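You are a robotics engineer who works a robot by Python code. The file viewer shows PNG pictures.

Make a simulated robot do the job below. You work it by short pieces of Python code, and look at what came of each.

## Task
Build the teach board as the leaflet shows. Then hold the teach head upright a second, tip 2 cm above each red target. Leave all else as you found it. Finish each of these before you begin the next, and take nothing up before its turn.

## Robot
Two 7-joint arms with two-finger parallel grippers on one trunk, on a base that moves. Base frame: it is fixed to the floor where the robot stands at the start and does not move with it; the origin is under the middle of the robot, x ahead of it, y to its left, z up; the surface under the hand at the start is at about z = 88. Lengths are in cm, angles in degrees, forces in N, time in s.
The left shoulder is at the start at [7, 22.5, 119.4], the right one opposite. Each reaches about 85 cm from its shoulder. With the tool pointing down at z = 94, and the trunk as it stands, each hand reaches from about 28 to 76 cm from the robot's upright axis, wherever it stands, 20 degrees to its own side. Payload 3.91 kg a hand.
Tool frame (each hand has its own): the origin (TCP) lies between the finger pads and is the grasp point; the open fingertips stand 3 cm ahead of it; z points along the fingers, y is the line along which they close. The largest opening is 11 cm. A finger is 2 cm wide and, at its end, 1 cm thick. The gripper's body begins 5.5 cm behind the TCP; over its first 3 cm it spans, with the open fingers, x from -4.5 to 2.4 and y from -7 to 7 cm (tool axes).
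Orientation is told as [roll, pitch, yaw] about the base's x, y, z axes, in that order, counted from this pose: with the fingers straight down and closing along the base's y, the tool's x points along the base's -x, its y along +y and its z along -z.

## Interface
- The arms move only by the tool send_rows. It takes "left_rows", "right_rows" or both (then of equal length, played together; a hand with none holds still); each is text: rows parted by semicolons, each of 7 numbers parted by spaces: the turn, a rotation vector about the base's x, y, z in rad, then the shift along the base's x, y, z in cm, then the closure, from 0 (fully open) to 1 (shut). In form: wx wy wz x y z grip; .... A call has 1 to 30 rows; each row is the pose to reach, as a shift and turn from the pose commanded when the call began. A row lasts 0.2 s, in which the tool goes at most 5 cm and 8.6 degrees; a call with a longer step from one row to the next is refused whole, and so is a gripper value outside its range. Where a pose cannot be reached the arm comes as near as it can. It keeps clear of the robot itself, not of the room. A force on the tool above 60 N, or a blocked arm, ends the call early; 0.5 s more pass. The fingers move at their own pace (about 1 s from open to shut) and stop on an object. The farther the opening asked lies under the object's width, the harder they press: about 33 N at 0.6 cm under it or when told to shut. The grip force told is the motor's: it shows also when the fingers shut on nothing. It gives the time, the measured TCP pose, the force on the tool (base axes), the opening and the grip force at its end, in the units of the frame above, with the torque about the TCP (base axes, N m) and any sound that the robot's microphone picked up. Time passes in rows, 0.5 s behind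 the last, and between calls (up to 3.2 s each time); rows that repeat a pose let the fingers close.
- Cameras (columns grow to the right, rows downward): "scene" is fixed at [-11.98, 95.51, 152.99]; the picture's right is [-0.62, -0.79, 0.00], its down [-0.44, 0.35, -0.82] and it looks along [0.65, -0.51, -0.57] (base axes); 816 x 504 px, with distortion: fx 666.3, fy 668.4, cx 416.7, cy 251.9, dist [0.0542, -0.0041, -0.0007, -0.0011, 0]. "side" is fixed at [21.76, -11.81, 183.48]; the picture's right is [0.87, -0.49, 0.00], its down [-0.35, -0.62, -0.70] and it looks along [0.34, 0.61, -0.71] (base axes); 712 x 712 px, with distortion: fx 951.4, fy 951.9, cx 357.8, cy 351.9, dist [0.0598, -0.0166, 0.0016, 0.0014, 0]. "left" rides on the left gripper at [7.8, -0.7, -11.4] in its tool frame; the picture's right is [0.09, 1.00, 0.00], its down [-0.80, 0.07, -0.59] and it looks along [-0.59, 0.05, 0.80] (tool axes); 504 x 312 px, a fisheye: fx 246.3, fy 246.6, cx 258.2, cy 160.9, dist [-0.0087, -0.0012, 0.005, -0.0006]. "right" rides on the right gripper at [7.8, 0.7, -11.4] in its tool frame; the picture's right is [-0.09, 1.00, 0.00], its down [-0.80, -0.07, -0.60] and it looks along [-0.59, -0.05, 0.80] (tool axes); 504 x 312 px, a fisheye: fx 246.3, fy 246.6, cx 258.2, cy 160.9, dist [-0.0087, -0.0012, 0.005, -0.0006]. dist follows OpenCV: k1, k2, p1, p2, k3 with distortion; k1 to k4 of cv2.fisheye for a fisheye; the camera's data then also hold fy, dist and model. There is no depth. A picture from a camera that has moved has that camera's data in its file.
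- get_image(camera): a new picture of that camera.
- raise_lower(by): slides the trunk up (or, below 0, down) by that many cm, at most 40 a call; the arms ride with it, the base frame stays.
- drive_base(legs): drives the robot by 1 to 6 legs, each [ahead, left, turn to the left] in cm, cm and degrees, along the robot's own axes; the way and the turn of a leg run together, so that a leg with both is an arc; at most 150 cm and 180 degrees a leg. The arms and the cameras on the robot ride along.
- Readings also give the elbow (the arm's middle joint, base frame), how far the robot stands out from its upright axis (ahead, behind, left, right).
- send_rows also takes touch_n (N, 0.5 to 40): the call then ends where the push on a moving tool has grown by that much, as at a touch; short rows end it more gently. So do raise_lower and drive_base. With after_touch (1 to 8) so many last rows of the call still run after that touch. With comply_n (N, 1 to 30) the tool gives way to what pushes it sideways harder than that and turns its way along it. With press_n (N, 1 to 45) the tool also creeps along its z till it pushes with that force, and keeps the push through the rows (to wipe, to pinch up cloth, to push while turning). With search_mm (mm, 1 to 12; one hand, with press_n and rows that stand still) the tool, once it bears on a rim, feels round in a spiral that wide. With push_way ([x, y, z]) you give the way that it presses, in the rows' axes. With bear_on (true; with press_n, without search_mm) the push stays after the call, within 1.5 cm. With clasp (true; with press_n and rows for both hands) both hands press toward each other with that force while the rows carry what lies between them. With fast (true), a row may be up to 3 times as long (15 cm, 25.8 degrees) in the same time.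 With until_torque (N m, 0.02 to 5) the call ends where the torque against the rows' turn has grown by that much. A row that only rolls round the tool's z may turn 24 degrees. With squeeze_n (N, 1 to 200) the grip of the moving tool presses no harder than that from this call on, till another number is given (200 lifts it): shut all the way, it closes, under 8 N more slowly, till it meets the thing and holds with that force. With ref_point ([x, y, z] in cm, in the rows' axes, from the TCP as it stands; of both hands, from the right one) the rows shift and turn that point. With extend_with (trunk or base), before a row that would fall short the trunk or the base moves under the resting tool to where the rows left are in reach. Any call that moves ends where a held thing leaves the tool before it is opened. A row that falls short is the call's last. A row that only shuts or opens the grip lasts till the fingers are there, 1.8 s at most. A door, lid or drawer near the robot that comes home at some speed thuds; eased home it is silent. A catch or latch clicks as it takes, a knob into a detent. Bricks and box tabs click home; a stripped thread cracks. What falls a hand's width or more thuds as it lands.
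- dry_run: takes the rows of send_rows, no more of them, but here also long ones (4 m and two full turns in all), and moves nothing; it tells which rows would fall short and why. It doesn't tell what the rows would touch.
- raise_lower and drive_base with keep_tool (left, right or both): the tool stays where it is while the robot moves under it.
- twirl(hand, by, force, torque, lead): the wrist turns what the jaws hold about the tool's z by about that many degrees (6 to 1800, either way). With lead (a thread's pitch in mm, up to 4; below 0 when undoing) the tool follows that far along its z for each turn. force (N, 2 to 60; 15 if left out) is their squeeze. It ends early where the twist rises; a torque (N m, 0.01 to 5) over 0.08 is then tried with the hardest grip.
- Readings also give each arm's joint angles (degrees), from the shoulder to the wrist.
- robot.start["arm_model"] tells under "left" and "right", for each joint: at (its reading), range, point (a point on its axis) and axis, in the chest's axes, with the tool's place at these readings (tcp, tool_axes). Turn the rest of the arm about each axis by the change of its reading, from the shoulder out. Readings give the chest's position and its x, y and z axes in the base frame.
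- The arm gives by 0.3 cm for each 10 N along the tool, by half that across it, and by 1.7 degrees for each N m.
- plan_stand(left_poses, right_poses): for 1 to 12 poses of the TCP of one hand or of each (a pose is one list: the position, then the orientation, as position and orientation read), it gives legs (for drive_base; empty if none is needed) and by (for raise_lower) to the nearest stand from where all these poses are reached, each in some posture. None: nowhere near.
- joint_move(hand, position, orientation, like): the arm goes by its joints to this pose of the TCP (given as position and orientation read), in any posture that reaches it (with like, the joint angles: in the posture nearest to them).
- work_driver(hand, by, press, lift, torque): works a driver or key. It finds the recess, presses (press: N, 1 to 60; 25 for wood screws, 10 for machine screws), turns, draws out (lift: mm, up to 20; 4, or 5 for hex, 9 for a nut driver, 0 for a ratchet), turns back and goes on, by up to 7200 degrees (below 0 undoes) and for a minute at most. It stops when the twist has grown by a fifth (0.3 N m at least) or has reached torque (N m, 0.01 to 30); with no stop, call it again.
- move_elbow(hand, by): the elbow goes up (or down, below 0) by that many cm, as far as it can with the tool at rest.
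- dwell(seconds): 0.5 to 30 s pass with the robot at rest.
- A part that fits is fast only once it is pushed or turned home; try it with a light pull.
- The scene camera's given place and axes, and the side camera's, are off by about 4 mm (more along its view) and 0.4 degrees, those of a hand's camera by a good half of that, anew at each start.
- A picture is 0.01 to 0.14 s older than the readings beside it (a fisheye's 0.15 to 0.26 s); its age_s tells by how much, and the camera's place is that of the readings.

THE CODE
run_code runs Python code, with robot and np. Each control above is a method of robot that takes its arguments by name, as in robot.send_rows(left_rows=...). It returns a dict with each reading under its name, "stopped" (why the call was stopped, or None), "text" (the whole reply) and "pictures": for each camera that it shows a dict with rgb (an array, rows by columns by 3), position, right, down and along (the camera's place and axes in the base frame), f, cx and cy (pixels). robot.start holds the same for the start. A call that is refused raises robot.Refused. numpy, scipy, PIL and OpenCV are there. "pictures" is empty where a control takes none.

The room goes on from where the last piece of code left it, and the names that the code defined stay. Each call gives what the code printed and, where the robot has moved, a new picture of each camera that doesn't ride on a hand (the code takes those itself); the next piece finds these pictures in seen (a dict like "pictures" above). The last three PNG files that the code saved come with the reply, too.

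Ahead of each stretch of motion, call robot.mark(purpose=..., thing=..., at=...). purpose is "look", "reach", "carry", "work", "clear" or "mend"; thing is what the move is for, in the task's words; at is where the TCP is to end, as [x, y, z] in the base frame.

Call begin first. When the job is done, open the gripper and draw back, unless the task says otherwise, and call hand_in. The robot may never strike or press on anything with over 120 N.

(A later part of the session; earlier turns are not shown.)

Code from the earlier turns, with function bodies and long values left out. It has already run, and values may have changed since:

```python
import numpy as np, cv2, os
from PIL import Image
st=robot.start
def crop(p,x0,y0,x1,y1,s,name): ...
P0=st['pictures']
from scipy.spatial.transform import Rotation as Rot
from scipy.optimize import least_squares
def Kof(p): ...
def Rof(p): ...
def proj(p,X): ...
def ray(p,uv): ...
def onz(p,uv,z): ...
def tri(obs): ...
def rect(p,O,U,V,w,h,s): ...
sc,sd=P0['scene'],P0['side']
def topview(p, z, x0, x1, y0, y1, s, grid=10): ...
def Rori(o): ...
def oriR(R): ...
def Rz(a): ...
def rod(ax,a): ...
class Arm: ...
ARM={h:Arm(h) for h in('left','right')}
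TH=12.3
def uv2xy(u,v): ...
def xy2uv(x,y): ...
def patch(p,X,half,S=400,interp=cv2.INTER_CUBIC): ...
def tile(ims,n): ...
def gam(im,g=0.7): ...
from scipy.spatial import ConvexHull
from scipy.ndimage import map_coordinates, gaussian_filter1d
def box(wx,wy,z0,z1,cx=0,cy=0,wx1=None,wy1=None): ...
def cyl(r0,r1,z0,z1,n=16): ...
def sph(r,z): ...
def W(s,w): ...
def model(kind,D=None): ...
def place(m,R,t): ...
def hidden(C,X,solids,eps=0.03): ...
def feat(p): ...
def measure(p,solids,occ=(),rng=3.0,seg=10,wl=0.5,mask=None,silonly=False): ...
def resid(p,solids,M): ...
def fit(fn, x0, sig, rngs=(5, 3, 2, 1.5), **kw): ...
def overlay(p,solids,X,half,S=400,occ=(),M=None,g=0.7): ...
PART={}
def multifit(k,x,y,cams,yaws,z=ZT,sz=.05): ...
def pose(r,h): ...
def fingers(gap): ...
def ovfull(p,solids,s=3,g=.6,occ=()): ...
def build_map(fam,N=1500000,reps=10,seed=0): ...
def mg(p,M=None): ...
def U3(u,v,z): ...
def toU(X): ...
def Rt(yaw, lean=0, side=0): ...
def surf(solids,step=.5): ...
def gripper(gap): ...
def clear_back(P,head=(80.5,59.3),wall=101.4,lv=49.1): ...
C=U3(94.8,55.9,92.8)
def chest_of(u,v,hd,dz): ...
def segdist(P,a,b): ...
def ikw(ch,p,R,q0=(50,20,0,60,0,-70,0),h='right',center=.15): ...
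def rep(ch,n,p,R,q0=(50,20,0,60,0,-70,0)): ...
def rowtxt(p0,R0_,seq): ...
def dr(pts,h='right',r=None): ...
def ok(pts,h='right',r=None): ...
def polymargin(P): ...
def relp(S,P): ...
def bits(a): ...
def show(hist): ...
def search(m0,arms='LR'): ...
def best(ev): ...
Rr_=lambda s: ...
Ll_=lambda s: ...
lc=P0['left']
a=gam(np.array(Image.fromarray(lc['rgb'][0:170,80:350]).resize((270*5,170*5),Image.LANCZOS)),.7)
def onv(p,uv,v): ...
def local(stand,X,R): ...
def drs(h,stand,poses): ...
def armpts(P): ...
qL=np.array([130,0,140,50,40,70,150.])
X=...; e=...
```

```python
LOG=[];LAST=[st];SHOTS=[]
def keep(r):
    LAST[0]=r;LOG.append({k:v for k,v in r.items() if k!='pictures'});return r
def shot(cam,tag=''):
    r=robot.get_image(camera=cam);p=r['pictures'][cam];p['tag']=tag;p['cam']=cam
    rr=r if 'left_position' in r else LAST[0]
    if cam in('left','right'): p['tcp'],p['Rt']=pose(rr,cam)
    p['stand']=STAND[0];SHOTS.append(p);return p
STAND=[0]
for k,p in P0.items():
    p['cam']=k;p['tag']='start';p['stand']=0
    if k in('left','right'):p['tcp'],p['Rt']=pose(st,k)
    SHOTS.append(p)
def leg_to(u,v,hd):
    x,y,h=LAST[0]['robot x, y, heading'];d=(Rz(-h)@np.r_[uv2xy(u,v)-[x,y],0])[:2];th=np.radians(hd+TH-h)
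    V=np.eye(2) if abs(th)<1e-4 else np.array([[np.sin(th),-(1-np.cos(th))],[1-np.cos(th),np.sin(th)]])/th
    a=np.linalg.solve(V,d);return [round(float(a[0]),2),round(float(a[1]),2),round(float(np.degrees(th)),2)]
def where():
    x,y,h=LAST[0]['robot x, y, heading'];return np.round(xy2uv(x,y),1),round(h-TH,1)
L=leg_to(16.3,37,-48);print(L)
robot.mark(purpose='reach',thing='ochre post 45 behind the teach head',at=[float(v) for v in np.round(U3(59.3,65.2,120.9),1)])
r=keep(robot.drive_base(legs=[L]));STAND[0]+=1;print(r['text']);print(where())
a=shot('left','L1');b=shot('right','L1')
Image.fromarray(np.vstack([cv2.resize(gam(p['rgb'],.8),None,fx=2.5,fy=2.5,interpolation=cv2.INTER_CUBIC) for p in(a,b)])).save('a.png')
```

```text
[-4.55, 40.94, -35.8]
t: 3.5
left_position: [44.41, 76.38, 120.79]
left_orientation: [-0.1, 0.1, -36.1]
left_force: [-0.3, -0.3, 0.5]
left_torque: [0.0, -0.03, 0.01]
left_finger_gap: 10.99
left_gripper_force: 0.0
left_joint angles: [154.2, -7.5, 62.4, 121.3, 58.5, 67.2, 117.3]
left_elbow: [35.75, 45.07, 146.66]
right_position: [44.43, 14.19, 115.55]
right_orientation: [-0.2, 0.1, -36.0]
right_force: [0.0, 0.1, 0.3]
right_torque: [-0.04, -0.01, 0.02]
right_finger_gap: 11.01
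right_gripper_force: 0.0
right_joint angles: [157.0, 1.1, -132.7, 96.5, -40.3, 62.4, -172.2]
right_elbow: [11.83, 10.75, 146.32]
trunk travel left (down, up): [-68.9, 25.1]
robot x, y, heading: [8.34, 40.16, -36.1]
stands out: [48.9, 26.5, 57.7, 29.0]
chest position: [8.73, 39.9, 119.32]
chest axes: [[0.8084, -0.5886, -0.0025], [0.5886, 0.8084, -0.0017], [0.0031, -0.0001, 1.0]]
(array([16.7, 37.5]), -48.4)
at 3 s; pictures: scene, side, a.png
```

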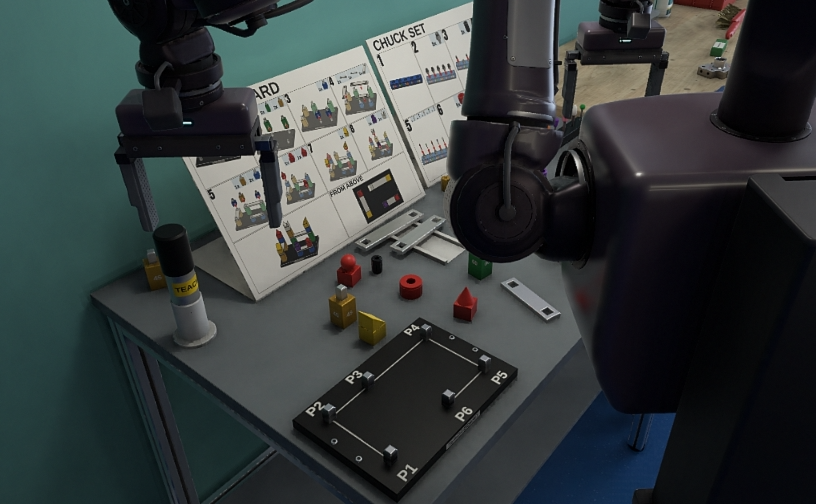

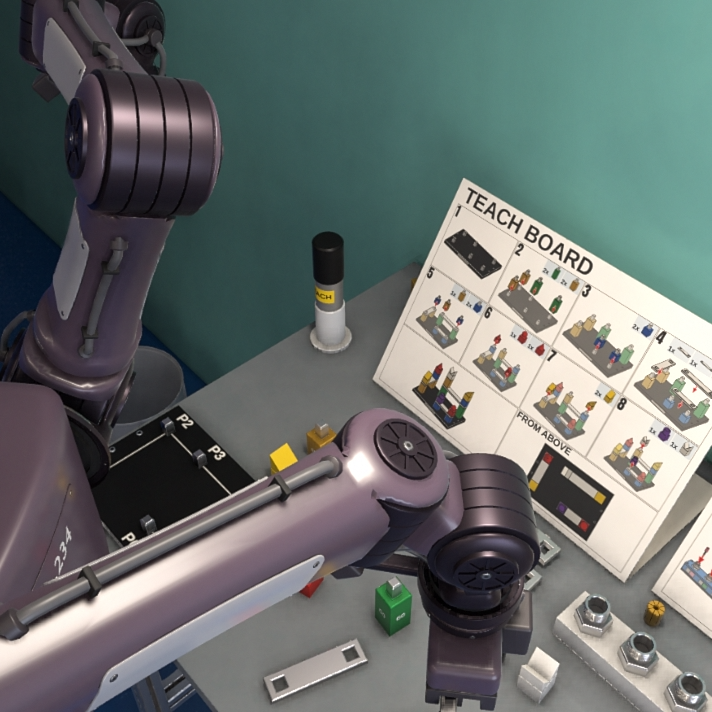

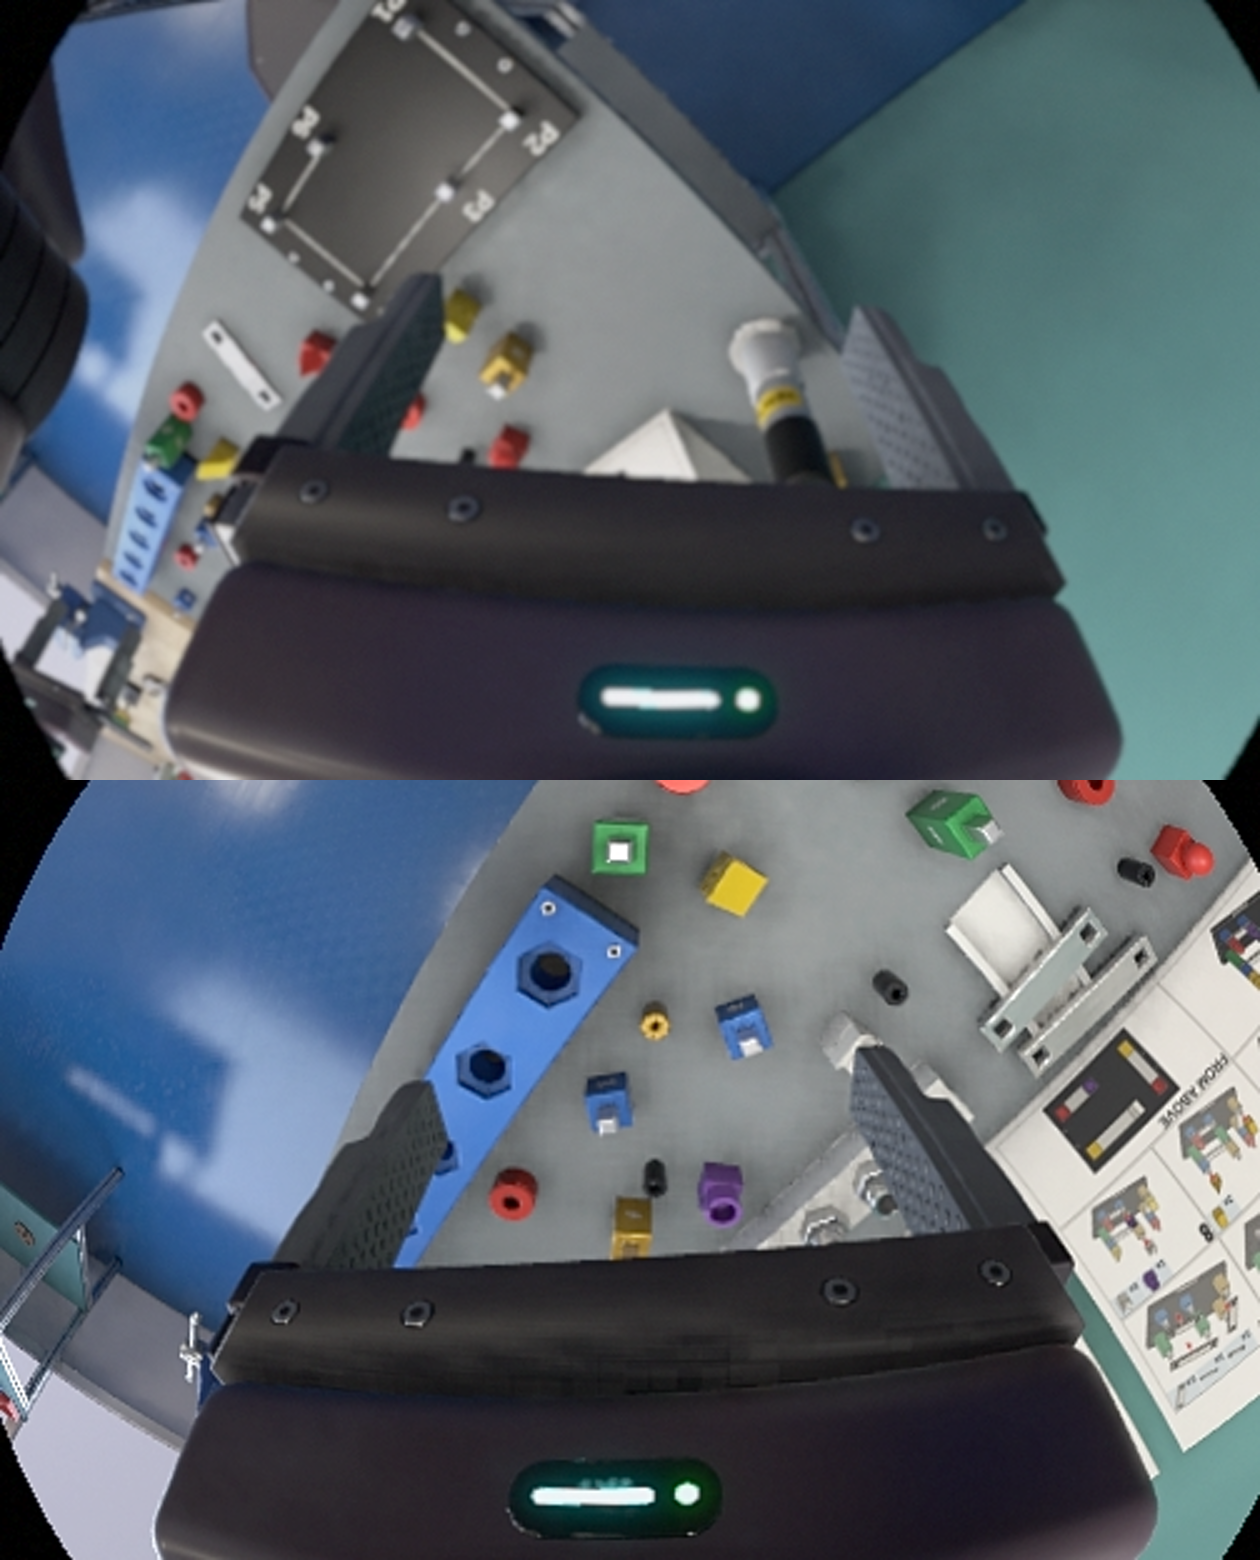

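```python
PEGL={'P1':(0,0),'P2':(10,0),'P3':(10,-7),'P4':(10,-19),'P5':(0,-19),'P6':(0,-11)}
def board_model():
    b=box(17,25,-1.2,0,cx=5,cy=-9.5);b['E']=b['E'][4:8];b['w']=.0
    return [b]+[W(box(1.2,1.2,0,1.8,cx=x,cy=y),0) for x,y in PEGL.values()]
LINES=[('P1','P2'),('P2','P3'),('P3','P4'),('P4','P5'),('P5','P6')]
def measure_lines(p,R,t,occ,rng=3,seg=12):
    F=feat(p)[0];out=[];offs=np.arange(-rng-3,rng+3.01,.25);H,Wd=F.shape
    occ=[dict(s,eq=ConvexHull(s['V']).equations) for s in occ]
    for a,b in LINES:
        A=np.r_[PEGL[a],0.];B=np.r_[PEGL[b],0.];d=(B-A)/np.linalg.norm(B-A);A=A+1.0*d;B=B-1.0*d
        L=np.linalg.norm(proj(p,R@A+t)-proj(p,R@B+t));n=int(L)
        if n<4 or n>1500:continue
        Xl=A+((np.arange(n)+.5)/n)[:,None]*(B-A);X=Xl@R.T+t;uv=proj(p,X)
        vis=~hidden(p['position'],X+[0,0,.02],occ,eps=-.25)&(uv[:,0]>7)&(uv[:,0]<Wd-8)&(uv[:,1]>7)&(uv[:,1]<H-8)
        tg=proj(p,X+1e-3*R@d)-uv;tg/=np.linalg.norm(tg,axis=1,keepdims=True);nr=np.c_[-tg[:,1],tg[:,0]];idx=np.where(vis)[0]
        if len(idx)<4:continue
        for run in np.split(idx,np.where(np.diff(idx)>1)[0]+1):
            if len(run)<4:continue
            for g in np.array_split(run,max(1,int(round(len(run)/seg)))):
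                Q=uv[g][:,None,:]+offs[None,:,None]*nr[g][:,None,:]
                pr=map_coordinates(F,[Q[...,1],Q[...,0]],order=1,mode='nearest').mean(0)
                m=-gaussian_filter1d(pr,5,order=2,mode='nearest')*16;ok_=np.abs(offs)<=rng
                k=np.argmax(np.where(ok_,m,-1e9))
                if m[k]<2 or m[k]<m[k-1] or m[k]<m[k+1]:continue
                o=offs[k]+.25*.5*(m[k-1]-m[k+1])/(m[k-1]-2*m[k]+m[k+1]);xl=Xl[g].mean(0);nm=nr[g].mean(0)
                out.append((xl,proj(p,R@xl+t)+o*nm,nm,1.5*np.sqrt(len(g)/seg)))
    return out
# ---- bundle state
BS={'cam_scene':np.zeros(6),'cam_side':np.zeros(6),'cam_left':np.zeros(6),'cam_right':np.zeros(6),'zt':np.array([88.]),'board':np.r_[U3(42.9,58.9,89.3),12.3]}
SIG={'cam_scene':[.5,.5,.6,.4,.4,.4],'cam_side':[.5,.5,.6,.4,.4,.4],'cam_left':[.2]*3+[.3]*3,'cam_right':[.2]*3+[.3]*3,'zt':[1],'board':[2,2,1,3]}
OBJ={n:p['k'] for n,p in PART.items() if n not in('gBr','oBr','bBr','yBr','purr') and n[0]!='L'}
for n in OBJ: BS[n]=np.array([PART[n]['x'],PART[n]['y'],PART[n]['a']]);SIG[n]=[3,3,15]
PRI={k:v.copy() for k,v in BS.items()}
def cam(p,B=None):
    B=B or BS;d=B['cam_'+p['cam']];Rc=Rof(p);q=dict(p)
    feat(p);q['_f']=p['_f']
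    pos=p['position']+Rc.T@d[:3];M=Rot.from_rotvec(np.radians(d[3:])).as_matrix()@Rc
    k='shot%d'%p.get('id',-1)
    if k in B:
        e=B[k];dR=Rot.from_rotvec(np.radians(e[3:])).as_matrix();pos=p['tcp']+e[:3]+dR@(pos-p['tcp']);M=M@dR.T
    q['position']=pos;q['right'],q['down'],q['along']=M;return q
def opose(n,B=None):
    B=B or BS;v=B[n]
    return (Rz(v[3]),v[:3]) if n=='board' else (Rz(v[2]),np.r_[v[:2],B['zt']])
def handocc(p,gap=None):
    if 'tcp' not in p:return []
    return place(fingers(p.get('gap',11) if gap is None else gap)+[box(4.4,11.4,-10.4,-5.5)],p['Rt'],p['tcp'])
def grow(s,e):
    c=s['V'].mean(0);return dict(s,V=s['V']+e*np.sign(s['V']-c))
OBS={}
def observe(i,n,rng,occ=()):
    p=SHOTS[i];q=cam(p);R,t=opose(n);oc=[grow(s,.15) for s in handocc(p)]+list(occ)
    if n=='board': L=measure_lines(q,R,t,oc+place(board_model()[1:],R,t),rng)
    else:
        m=model(OBJ[n]);M=measure(q,place(m,R,t),oc,rng)
        L=[(m[a]['V'][b]*(1-tm)+m[a]['V'][c]*tm,uv,nm,w) for a,b,c,tm,uv,nm,w in M]
    if L:OBS[(i,n)]=tuple(np.array(z) for z in zip(*L))
    else:OBS.pop((i,n),None)
    return len(L)
def obsres(key,B,q=None):
    i,n=key;X,uv,nm,w=OBS[key];R,t=opose(n,B);q=q or cam(SHOTS[i],B)
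    return ((proj(q,X@R.T+t)-uv)*nm).sum(1)*w
def solve(keys=None,verbose=True):
    from scipy.sparse import lil_matrix
    keys=keys or list(BS);sl={};o=0
    for k in keys: sl[k]=slice(o,o+len(BS[k]));o+=len(BS[k])
    x0=np.concatenate([BS[k] for k in keys]);pr=np.concatenate([PRI[k] for k in keys]);sg=np.concatenate([SIG[k] for k in keys]).astype(float)
    OK=list(OBS)
    def un(x): return dict(BS,**{k:x[sl[k]] for k in keys})
    def f(x):
        B=un(x);qs={i:cam(SHOTS[i],B) for i in set(k[0] for k in OK)}
        r=np.concatenate([obsres(k,B,qs[k[0]]) for k in OK])/.35
        r=np.sign(r)*np.sqrt(2*np.log1p(r*r/2))
        return np.r_[r,(x-pr)/sg]
    n=sum(len(OBS[k][0]) for k in OK);Sp=lil_matrix((n+o,o),dtype=int);a=0
    for k in OK:
        b=a+len(OBS[k][0])
        for kk in(k[1],'zt','cam_'+SHOTS[k[0]]['cam'],'shot%d'%k[0]):
            if kk in sl:Sp[a:b,sl[kk]]=1
        a=b
    for j in range(o):Sp[n+j,j]=1
    from scipy.optimize._numdiff import approx_derivative,group_columns
    Sp=Sp.tocsr();gr=group_columns(Sp)
    jac=lambda x:approx_derivative(f,x,method='2-point',abs_step=1e-5,sparsity=(Sp,gr)).toarray()
    r=least_squares(f,x0,jac=jac,x_scale=sg,max_nfev=25);BS.update({k:r.x[sl[k]].copy() for k in keys})
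    sd=np.sqrt(np.diag(np.linalg.pinv(r.jac.T@r.jac)));global SD;SD={k:sd[sl[k]] for k in keys}
    if verbose:print('rms',np.sqrt(np.mean(r.fun[:n]**2)).round(2),n)
def addshot(p):
    i=[j for j,s in enumerate(SHOTS) if s is p][0];p['id']=i
    if 'tcp' in p and 'shot%d'%i not in BS:
        k='shot%d'%i;BS[k]=np.zeros(6);PRI[k]=np.zeros(6);SIG[k]=[.04]*3+[.08]*3
    return i
s2=dict(seen['side'],cam='side',tag='L1',stand=1);SHOTS.append(s2)
for p in SHOTS:addshot(p)
print([(p['id'],p['cam'],p['tag']) for p in SHOTS])
IDX={(p['cam'],p['tag']):p['id'] for p in SHOTS}
VIEW={IDX['scene','start']:[n for n in OBJ if n!='oC']+['board'],IDX['side','start']:['gA','oA','yA','cone','ball','board'],IDX['side','L1']:['V'],
 IDX['right','start']:['gB','yB','bB','oB','pur','gA','cone','ball'],IDX['right','L1']:['gB','yB','bA','bB','pur','oB','gA','ball'],IDX['left','L1']:['board','oA','ball'],IDX['left','start']:['board']}
# first guess for the hand cameras' objects
for n in OBJ: BS[n][:2]+=[-.4,.1]
for rg in(8,6,4,3,2,1.5):
    for i,ns in VIEW.items():
        for n in ns:observe(i,n,rg if 'tcp' in SHOTS[i] else min(rg,4))
    solve()
for k in BS:print(k,np.round(BS[k],2),np.round(SD[k],2))
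def ov(i,n,half=5,S=300):
    q=cam(SHOTS[i]);R,t=opose(n);m=board_model() if n=='board' else model(OBJ[n]);c=R@[5,-9.5,0]+t if n=='board' else t+[0,0,2.5]
    M=[(0,0,0,0,uv) for uv in OBS[(i,n)][1]] if (i,n) in OBS else None
    return overlay(q,place(m,R,t),c,half,S,M=M)
Image.fromarray(tile([ov(i,n) for i,ns in VIEW.items() for n in ns if n!='board' and SHOTS[i]['cam']!='scene'],6)).save('a.png')
Image.fromarray(tile([ov(i,'board',17,800) for i,ns in VIEW.items() if 'board' in ns],2)).save('b.png')
```

```text
[(0, 'scene', 'start'), (1, 'right', 'start'), (2, 'left', 'start'), (3, 'side', 'start'), (4, 'left', 'L1'), (5, 'right', 'L1'), (6, 'side', 'L1')]
rms 0.87 497
rms 0.73 500
rms 0.68 501
rms 0.65 497
rms 0.6 492
rms 0.57 485
cam_scene [ 0.19  0.2  -0.33  0.04  0.01 -0.33] [0.25 0.22 0.15 0.09 0.12 0.1 ]
cam_side [-0.34 -0.56 -0.39  0.25  0.01 -0.08] [0.23 0.25 0.16 0.12 0.12 0.11]
cam_left [-0.05 -0.04 -0.05 -0.19 -0.01 -0.01] [0.14 0.16 0.14 0.18 0.15 0.17]
cam_right [0.23 0.09 0.21 0.3  0.18 0.16] [0.11 0.13 0.14 0.14 0.12 0.12]
zt [87.95] [0.15]
board [29.01 66.97 89.39 12.43] [0.13 0.11 0.15 0.14]
gA [50.64 32.78  4.32] [0.1  0.09 0.97]
oA [54.64 56.78 10.43] [0.12 0.1  1.45]
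yA [ 49.02  55.48 103.69] [0.12 0.1  1.15]
cone [ 44.48  41.57 -61.24] [0.1  0.1  1.06]
ball [62.46 50.56 26.92] [0.12 0.1  1.35]
gB [40.22 16.19 46.1 ] [0.09 0.1  0.97]
oB [61.98 -2.57 39.46] [0.11 0.1  1.31]
oC [ 80.76  74.78 -11.45] [ 3.  3. 15.]
bA [54.24 14.13 71.44] [0.1  0.1  2.29]
bB [52.76  3.67 56.51] [0.1  0.1  1.99]
bC [ 59.74 -21.52   2.64] [0.16 0.17 4.43]
bD [ 67.89 -22.24  33.85] [0.18 0.19 3.04]
yB [ 46.4   19.44 200.48] [0.09 0.1  1.45]
pur [63.9   4.81 40.52] [0.11 0.1  1.91]
V [59.91 19.21 19.39] [0.1  0.1  0.75]
shot1 [-0.   -0.   -0.01 -0.02  0.03 -0.03] [0.04 0.04 0.04 0.07 0.07 0.06]
shot2 [-0.01  0.01 -0.    0.02  0.01  0.02] [0.04 0.04 0.04 0.08 0.07 0.08]
shot4 [-0.   -0.01  0.   -0.02  0.01 -0.02] [0.04 0.04 0.04 0.07 0.07 0.08]
shot5 [ 0.02  0.    0.01 -0.03 -0.03  0.02] [0.04 0.04 0.04 0.07 0.07 0.06]
at 3 s; pictures: a.png, b.png
```

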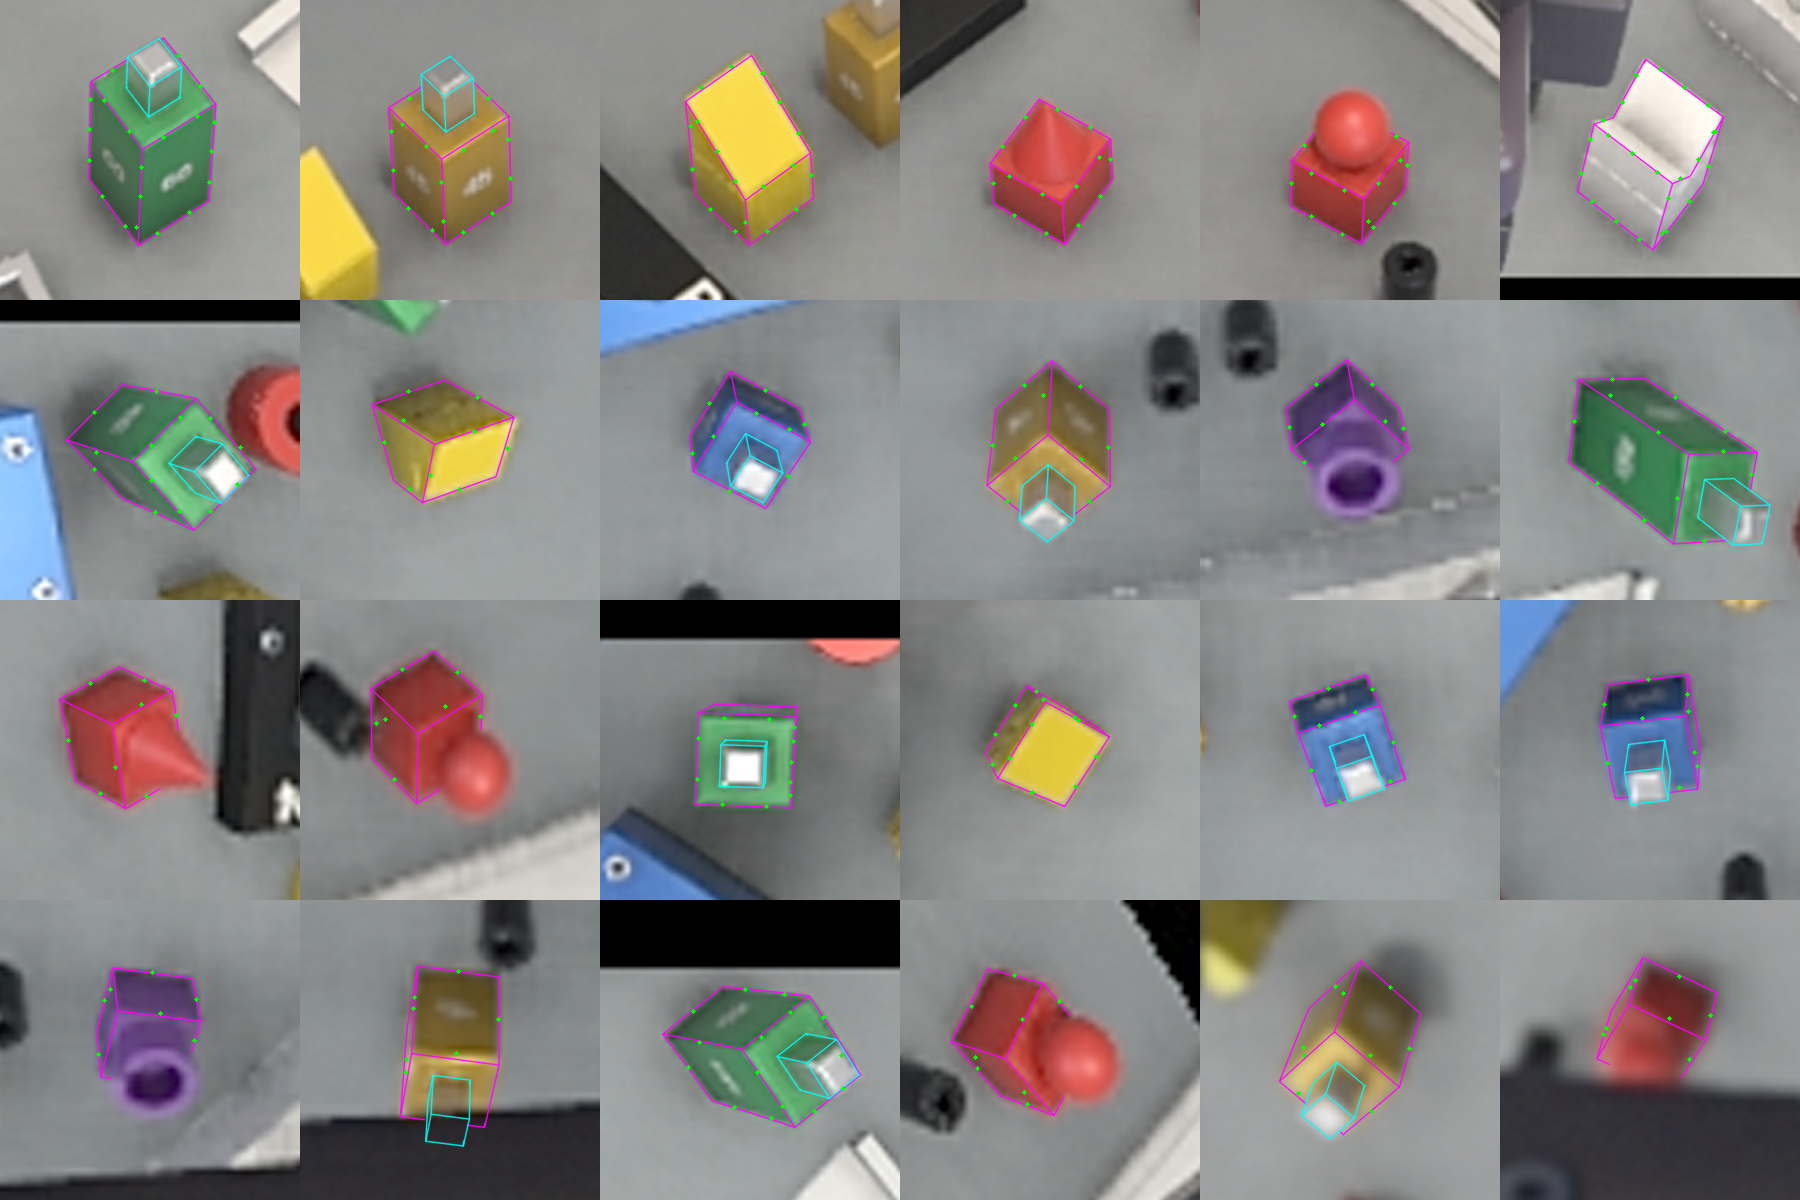

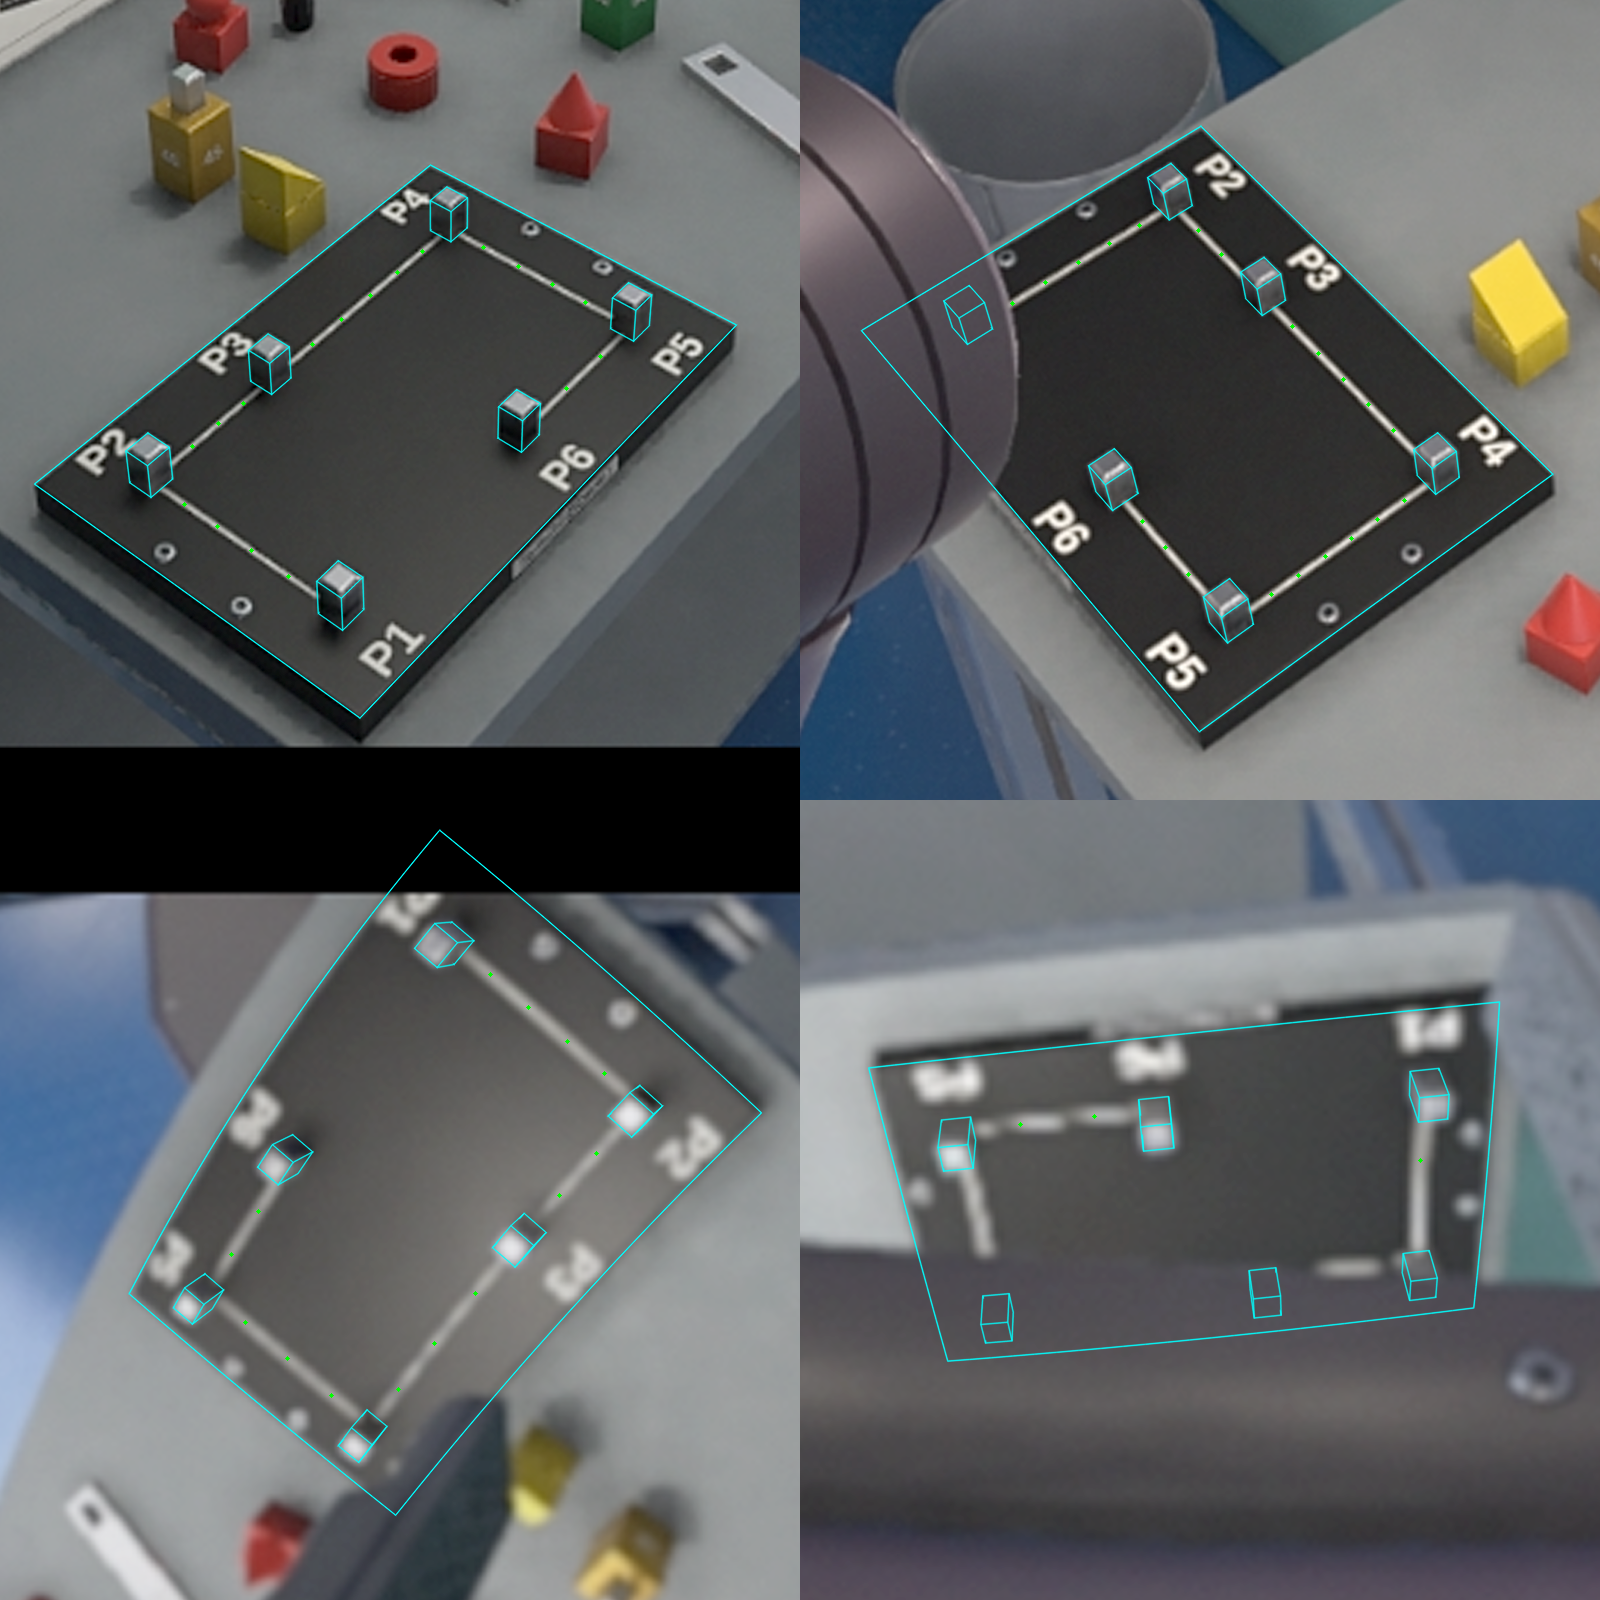

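```python
scq,sdq=cam(SHOTS[0]),cam(SHOTS[3]);lq=cam(SHOTS[4])
print('corner',np.round(toU(tri([(scq,(90.5,294)),(sdq,(415,262))])[0]),2))
HT=tri([(scq,(169,232)),(sdq,(327.5,240.5))]);print('head top',np.round(toU(HT[0]),2),HT[1])
print('TL',np.round(toU(tri([(scq,(161.3,116.3)),(sdq,(463.5,177.5))])[0]),2),'BL',np.round(toU(tri([(scq,(255.5,301)),(sdq,(372.5,379.5))])[0]),2))
print('wall',[np.round(toU(onz(sdq,uv,0)),1) for uv in[(0,191),(120,303),(200,380)]],[np.round(toU(onz(lq,np.array(uv)/2.5,0)),1) for uv in[(790,183),(1015,5)]])
for rg in(3,2,1.5):
    observe(0,'oC',rg,place([cyl(2.1,2.1,88,105.6)],np.eye(3),np.r_[HT[0][:2],0]));solve(['oC'],False)
print('oC',BS['oC'],xy2uv(*BS['oC'][:2]),SD['oC'])
s1=dict(seen['scene'],cam='scene',tag='L1',stand=1);SHOTS.append(s1);addshot(s1)
p,R=pose(LAST[0],'left');g=place(gripper(11)[:-1],R,p)
a=overlay(cam(s1),g,p+[0,0,7],13,900,g=.45)
p,R=pose(LAST[0],'right');g=place(gripper(11)[:-1],R,p)
b=overlay(cam(s2),g,p+[0,0,9],13,900,g=.55)
Image.fromarray(np.hstack([a,b])).save('a.png')
```

```text
corner [101.26  63.77  87.58]
head top [ 80.2   59.53 105.63] [array([-0.4, -0.3]), array([-0.1,  0.5])]
TL [ 93.98  49.22 114.48] BL [79.07 49.25 88.19]
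wall [array([100.7, 250.3,   0. ]), array([100.9, 178.9,  -0. ]), array([100.6, 139.2,   0. ])] [array([102.4,  68.9,   0. ]), array([101. , 139.5,   0. ])]
oC [ 80.75319466  74.77798508 -11.73877801] [94.82953451 55.85861513] [0.08288103 0.03973602 1.6391222 ]
at 3 s; pictures: a.png
```

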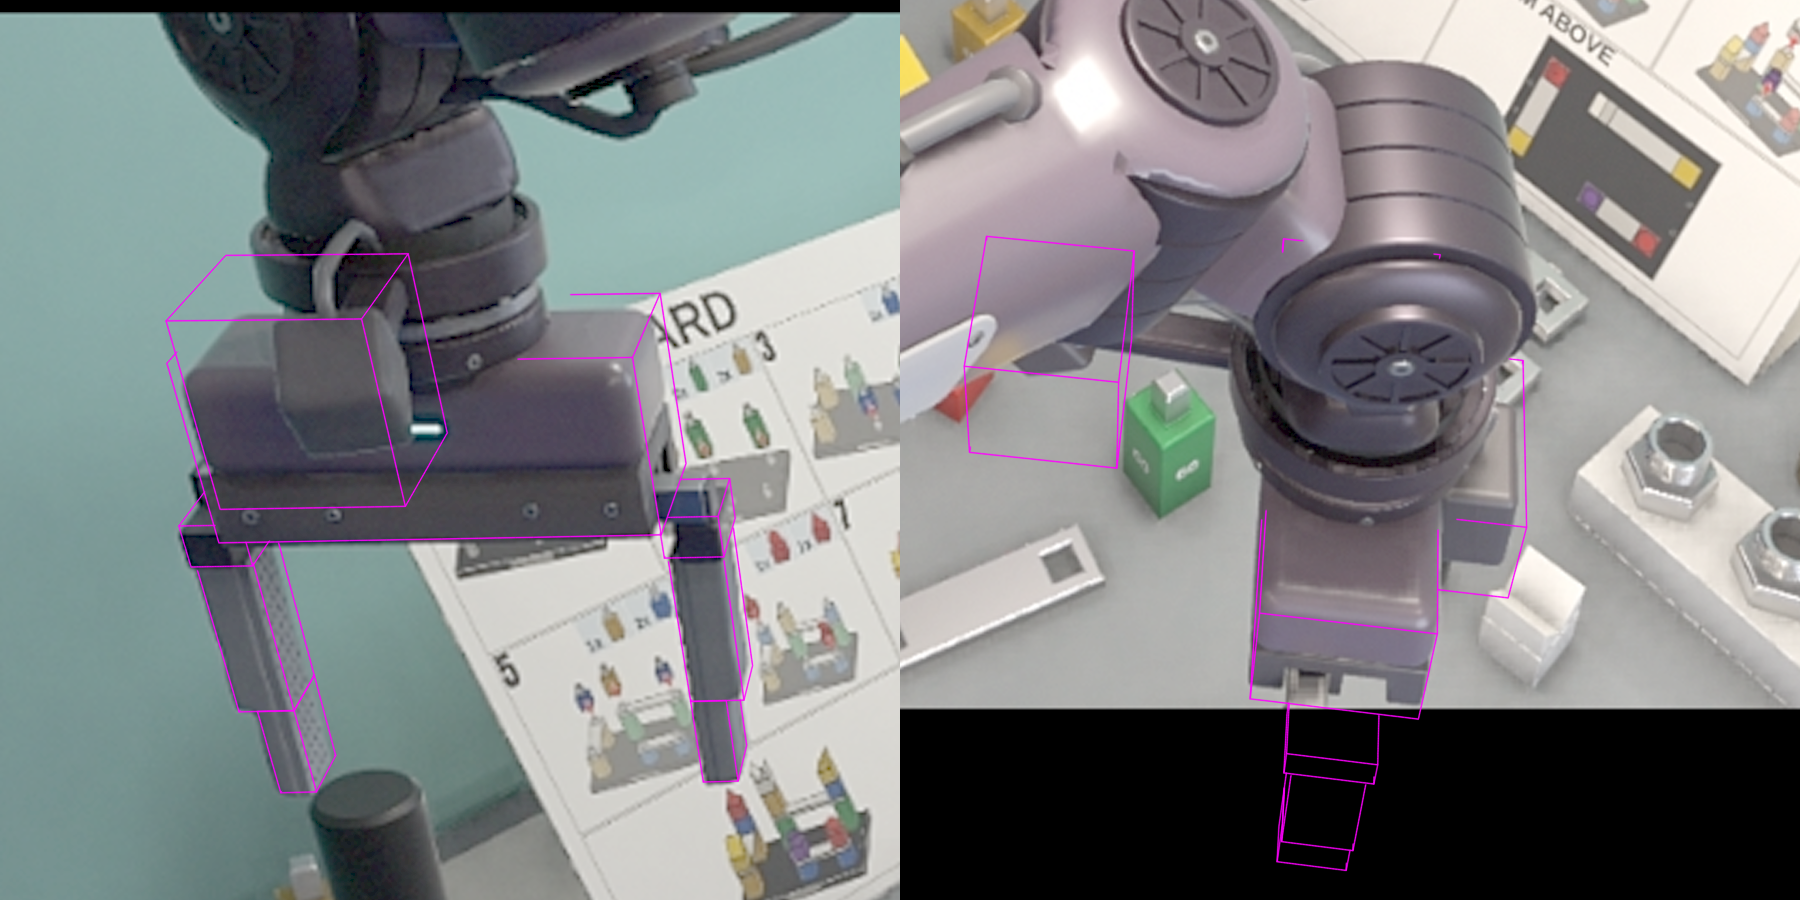

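```python
YAW={'left':-36.,'right':-36.};GRIP={'left':0.,'right':0.}
def g_of(gap): return float(np.clip(1-gap/11,0,1))
def state(h):
    p,R=pose(LAST[0],h);y=np.degrees(np.arctan2(-R[0,1],R[1,1]));y+=360*round((YAW[h]-y)/360)
    z=Rz(-y)@R[:,2];ln=np.degrees(np.arctan2(z[0],-z[2]))
    return np.r_[p,y,ln,GRIP[h]],R
def dense(h,wps,rad=4.):
    # wps: (xyz, yaw|None, lean|None, grip|None[, corner radius]); None = run on to the next given value
    s0,Rm=state(h);P=[s0[:3]]+[np.array(w[0],float) for w in wps];rd=[w[4] if len(w)>4 else rad for w in wps]
    sg=np.maximum([np.linalg.norm(b-a) for a,b in zip(P,P[1:])],1e-4);cs=np.r_[0,np.cumsum(sg)]
    s=np.linspace(0,cs[-1],500);P=np.array(P);X=np.stack([np.interp(s,cs,P[:,k]) for k in range(3)],1)
    for i in range(1,len(P)-1):
        r=min(rd[i-1],sg[i-1]*(.5 if i>1 else .9),sg[i]*(.5 if i<len(P)-2 else .9))
        if r<=0:continue
        m=np.abs(s-cs[i])<r;t=((s[m]-cs[i]+r)/(2*r))[:,None]
        a=P[i]+(P[i-1]-P[i])*r/sg[i-1];b=P[i]+(P[i+1]-P[i])*r/sg[i];X[m]=(1-t)**2*a+2*t*(1-t)*P[i]+t*t*b
    O=[]
    for k in(1,2,3):
        kn=[(0,s0[2+k])]+[(cs[i+1],w[k]) for i,w in enumerate(wps) if w[k] is not None]
        O.append(np.interp(s,[a for a,b in kn],[b for a,b in kn]))
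    return np.c_[X,np.array(O).T],Rm
def timing(D,v,w=7.8,n=None,slow=None):
    dp=np.linalg.norm(np.diff(D[:,:3],axis=0),axis=1);da=np.hypot(np.diff(D[:,3]),np.diff(D[:,4]))
    vv=v if slow is None else np.minimum(v,slow(D[1:]))
    c=np.r_[0,np.cumsum(np.maximum(np.maximum(dp/vv,da/w),np.abs(np.diff(D[:,5]))/.25)+1e-9)]
    if n is None: return max(2,int(np.ceil(c[-1]+1.4)))
    k=np.arange(n)+.5;sp=np.minimum(1,np.minimum(k/1.3,(n-k)/1.6));tt=np.cumsum(sp)/sp.sum()*c[-1]
    return np.stack([np.interp(tt,c,D[:,j]) for j in range(6)],1)
def mkrows(h,S,Rm):
    s0,_=state(h);E=Rot.from_matrix(Rm@Rt(s0[3],s0[4]).T).as_rotvec();n=len(S);seq=[]
    for i,s in enumerate(S):
        R=Rot.from_rotvec(E*max(0,1-(i+1)/min(n,3))).as_matrix()@Rt(s[3],s[4]);seq.append((s[:3],R,s[5]))
    return rowtxt(s0[:3],Rm,seq)
def plan(v=4.5,rad=4.,slow=None,tail=None,**hands):
    Ds={h:dense(h,w,rad) for h,w in hands.items()};n=max(timing(D,v,slow=slow) for D,_ in Ds.values())
    S={h:timing(D,v,n=n,slow=slow) for h,(D,_) in Ds.items()}
    for t in (tail or []):   # extra rows at the end: {hand: grip}
        for h in S:
            x=S[h][-1].copy();x[5]=t.get(h,x[5]);S[h]=np.vstack([S[h],x])
    return dict(S=S,rows={h+'_rows':mkrows(h,S[h],Ds[h][1]) for h in S},n=len(next(iter(S.values()))))
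def brief(r,hs=('left','right')):
    print('t',r.get('t'),'stopped:',r['stopped'],{k:v for k,v in r.items() if k not in st and k!='pictures'})
    for h in hs: print(' ',h,r[h+'_position'],r[h+'_orientation'],'F',r[h+'_force'],'T',r[h+'_torque'],'gap',r[h+'_finger_gap'],r[h+'_gripper_force'],'q',np.round(r[h+'_joint angles']).astype(int).tolist())
def run(pl,check=True,**kw):
    if check:
        t=robot.dry_run(**pl['rows'])['text']
        if 'fall short' in t: raise RuntimeError(t)
    r=keep(robot.send_rows(**pl['rows'],**kw))
    for h,S in pl['S'].items():YAW[h]=S[-1,3];GRIP[h]=S[-1,5]
    brief(r,list(pl['S']));return r
def mark(purpose,thing,at): robot.mark(purpose=purpose,thing=thing,at=[round(float(v),1) for v in at])
def gripper(gap,side=-1):
    return fingers(gap)+[box(2.4,1.6,-5.5,-4.3,cy=s*(gap/2+.75)) for s in(-1,1)]+[box(4.5,11.2,-10.3,-5.5),box(2.3,4.4,-10.3,-6.5,cx=-3.4),cyl(3.7,3.7,-14,-10.4),box(3.6,2.8,-14,-10.4,cx=8.4,cy=.75*side),cyl(5.3,5.3,-23,-15)]
GP=surf(gripper(4.8))
cb=lambda X,R:clear_back(GP@R.T+X,head=(80.2,59.5),wall=100.8,lv=49.25)
Cg=np.r_[BS['oC'][:2],92.6]
for dy,ln in[(-8,6),(-8,8),(-10,8),(-12,9),(-14,10)]:print(dy,ln,cb(Cg,Rt(-11.7+dy,ln)))
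yw,ln=-22.,8.
Hv=Cg+U3(-.6,1.2,7.4)
pl=plan(left=[(U3(80,64,114),yw,ln,g_of(4.8)),(U3(92,59.5,112),None,None,None),(Hv,yw,ln,g_of(4.8))],v=4,rad=5,slow=lambda D:np.where(D[:,2]<111,2.5,9))
for s in pl['S']['left']:print(np.round(toU(s[:3]),1),np.round(s[3:],2),cb(s[:3],Rt(s[3],s[4])))
p0,Rm=pose(LAST[0],'left')
print(robot.dry_run(left_rows=pl['rows']['left_rows']+'; '+rowtxt(p0,Rm,[(Cg,Rt(yw,ln),.5)]))['text'])
```

```text
-8 6 [1.5 1.8 2.4]
-8 8 [1.8 1.4 2.6]
-10 8 [1.6 1.7 2.7]
-12 9 [1.6 1.9 3. ]
-14 10 [1.5 2.2 3.2]
[ 61.1  65.1 120.3] [-35.12   0.46   0.04] [34.1 19.5 32.7]
[ 64.7  64.9 119.1] [-32.58   1.92   0.14] [30.6 16.2 29.5]
[ 68.4  64.7 117.9] [-30.03   3.39   0.24] [27.2 13.1 26.4]
[ 72.1  64.5 116.6] [-27.48   4.85   0.34] [23.8 10.3 23.3]
[ 75.8  64.2 115.4] [-24.94   6.31   0.45] [20.4  7.8 19.8]
[ 79.4  63.7 114.3] [-22.37   7.79   0.55] [16.9  5.9 16.4]
[ 83.1  62.8 113.5] [-22.     8.     0.56] [13.3  4.9 13.2]
[ 86.7  61.5 112.9] [-22.     8.     0.56] [ 9.7  4.8 10.1]
[ 90.1  60.1 111.8] [-22.     8.     0.56] [6.3 6.6 7.5]
[ 92.   59.2 109.8] [-22.     8.     0.56] [4.5 7.9 6.2]
[ 92.8  58.6 107.6] [-22.     8.     0.56] [3.6 8.5 4.7]
[ 93.3  58.1 105.3] [-22.     8.     0.56] [3.2 8.2 3.6]
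[ 93.7  57.7 102.9] [-22.     8.     0.56] [2.7 6.6 3. ]
[ 94.1  57.2 100.7] [-22.     8.     0.56] [2.3 4.6 2.7]
[ 94.2  57.1 100. ] [-22.     8.     0.56] [2.2 4.  2.7]
every row is in reach
at 3 s; pictures: scene, side
```

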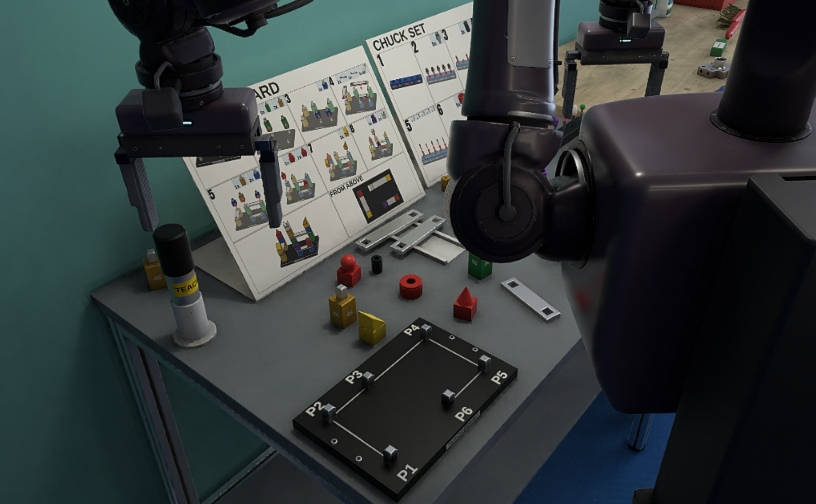

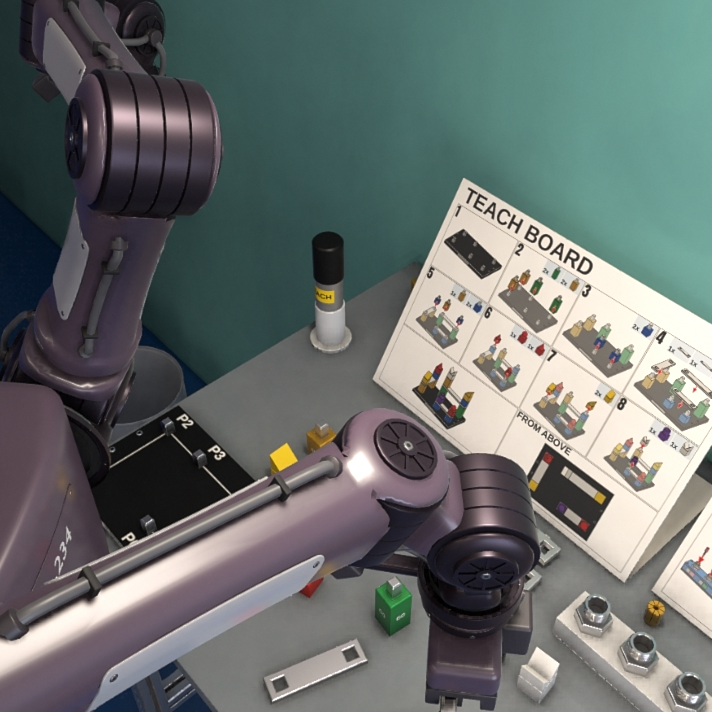

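```python
mark('reach','ochre post 45 behind the teach head',Hv)
r=run(pl)
def snap(h,tag):
    p=shot(h,tag);p['gap']=LAST[0][h+'_finger_gap'];return addshot(p)
i=snap('left','oC')
print(robot.get_image(camera='left')['text'])
for rg in(8,5,3,2):
    observe(i,'oC',rg);solve(['oC'],False)
print(BS['oC'],xy2uv(*BS['oC'][:2]))
R,t=opose('oC');Image.fromarray(ovfull(cam(SHOTS[i]),place(model('o'),R,t),3,.7)).save('a.png')
```

```text
t 7.6 stopped: None {"left joints allow a turn about the tool's z of": [360.0, -60.0]}
  left [79.92, 75.75, 100.11] [-0.1, -8.0, -22.1] F [0.4, 0.2, -0.5] T [0.03, 0.02, 0.0] gap 4.84 0.0 q [141, 38, 120, 72, 36, 46, 158]
taken
[ 80.59251601  74.72172253 -13.25738621] [94.66055851 55.83787349]
at 8 s; pictures: scene, side, a.png
```

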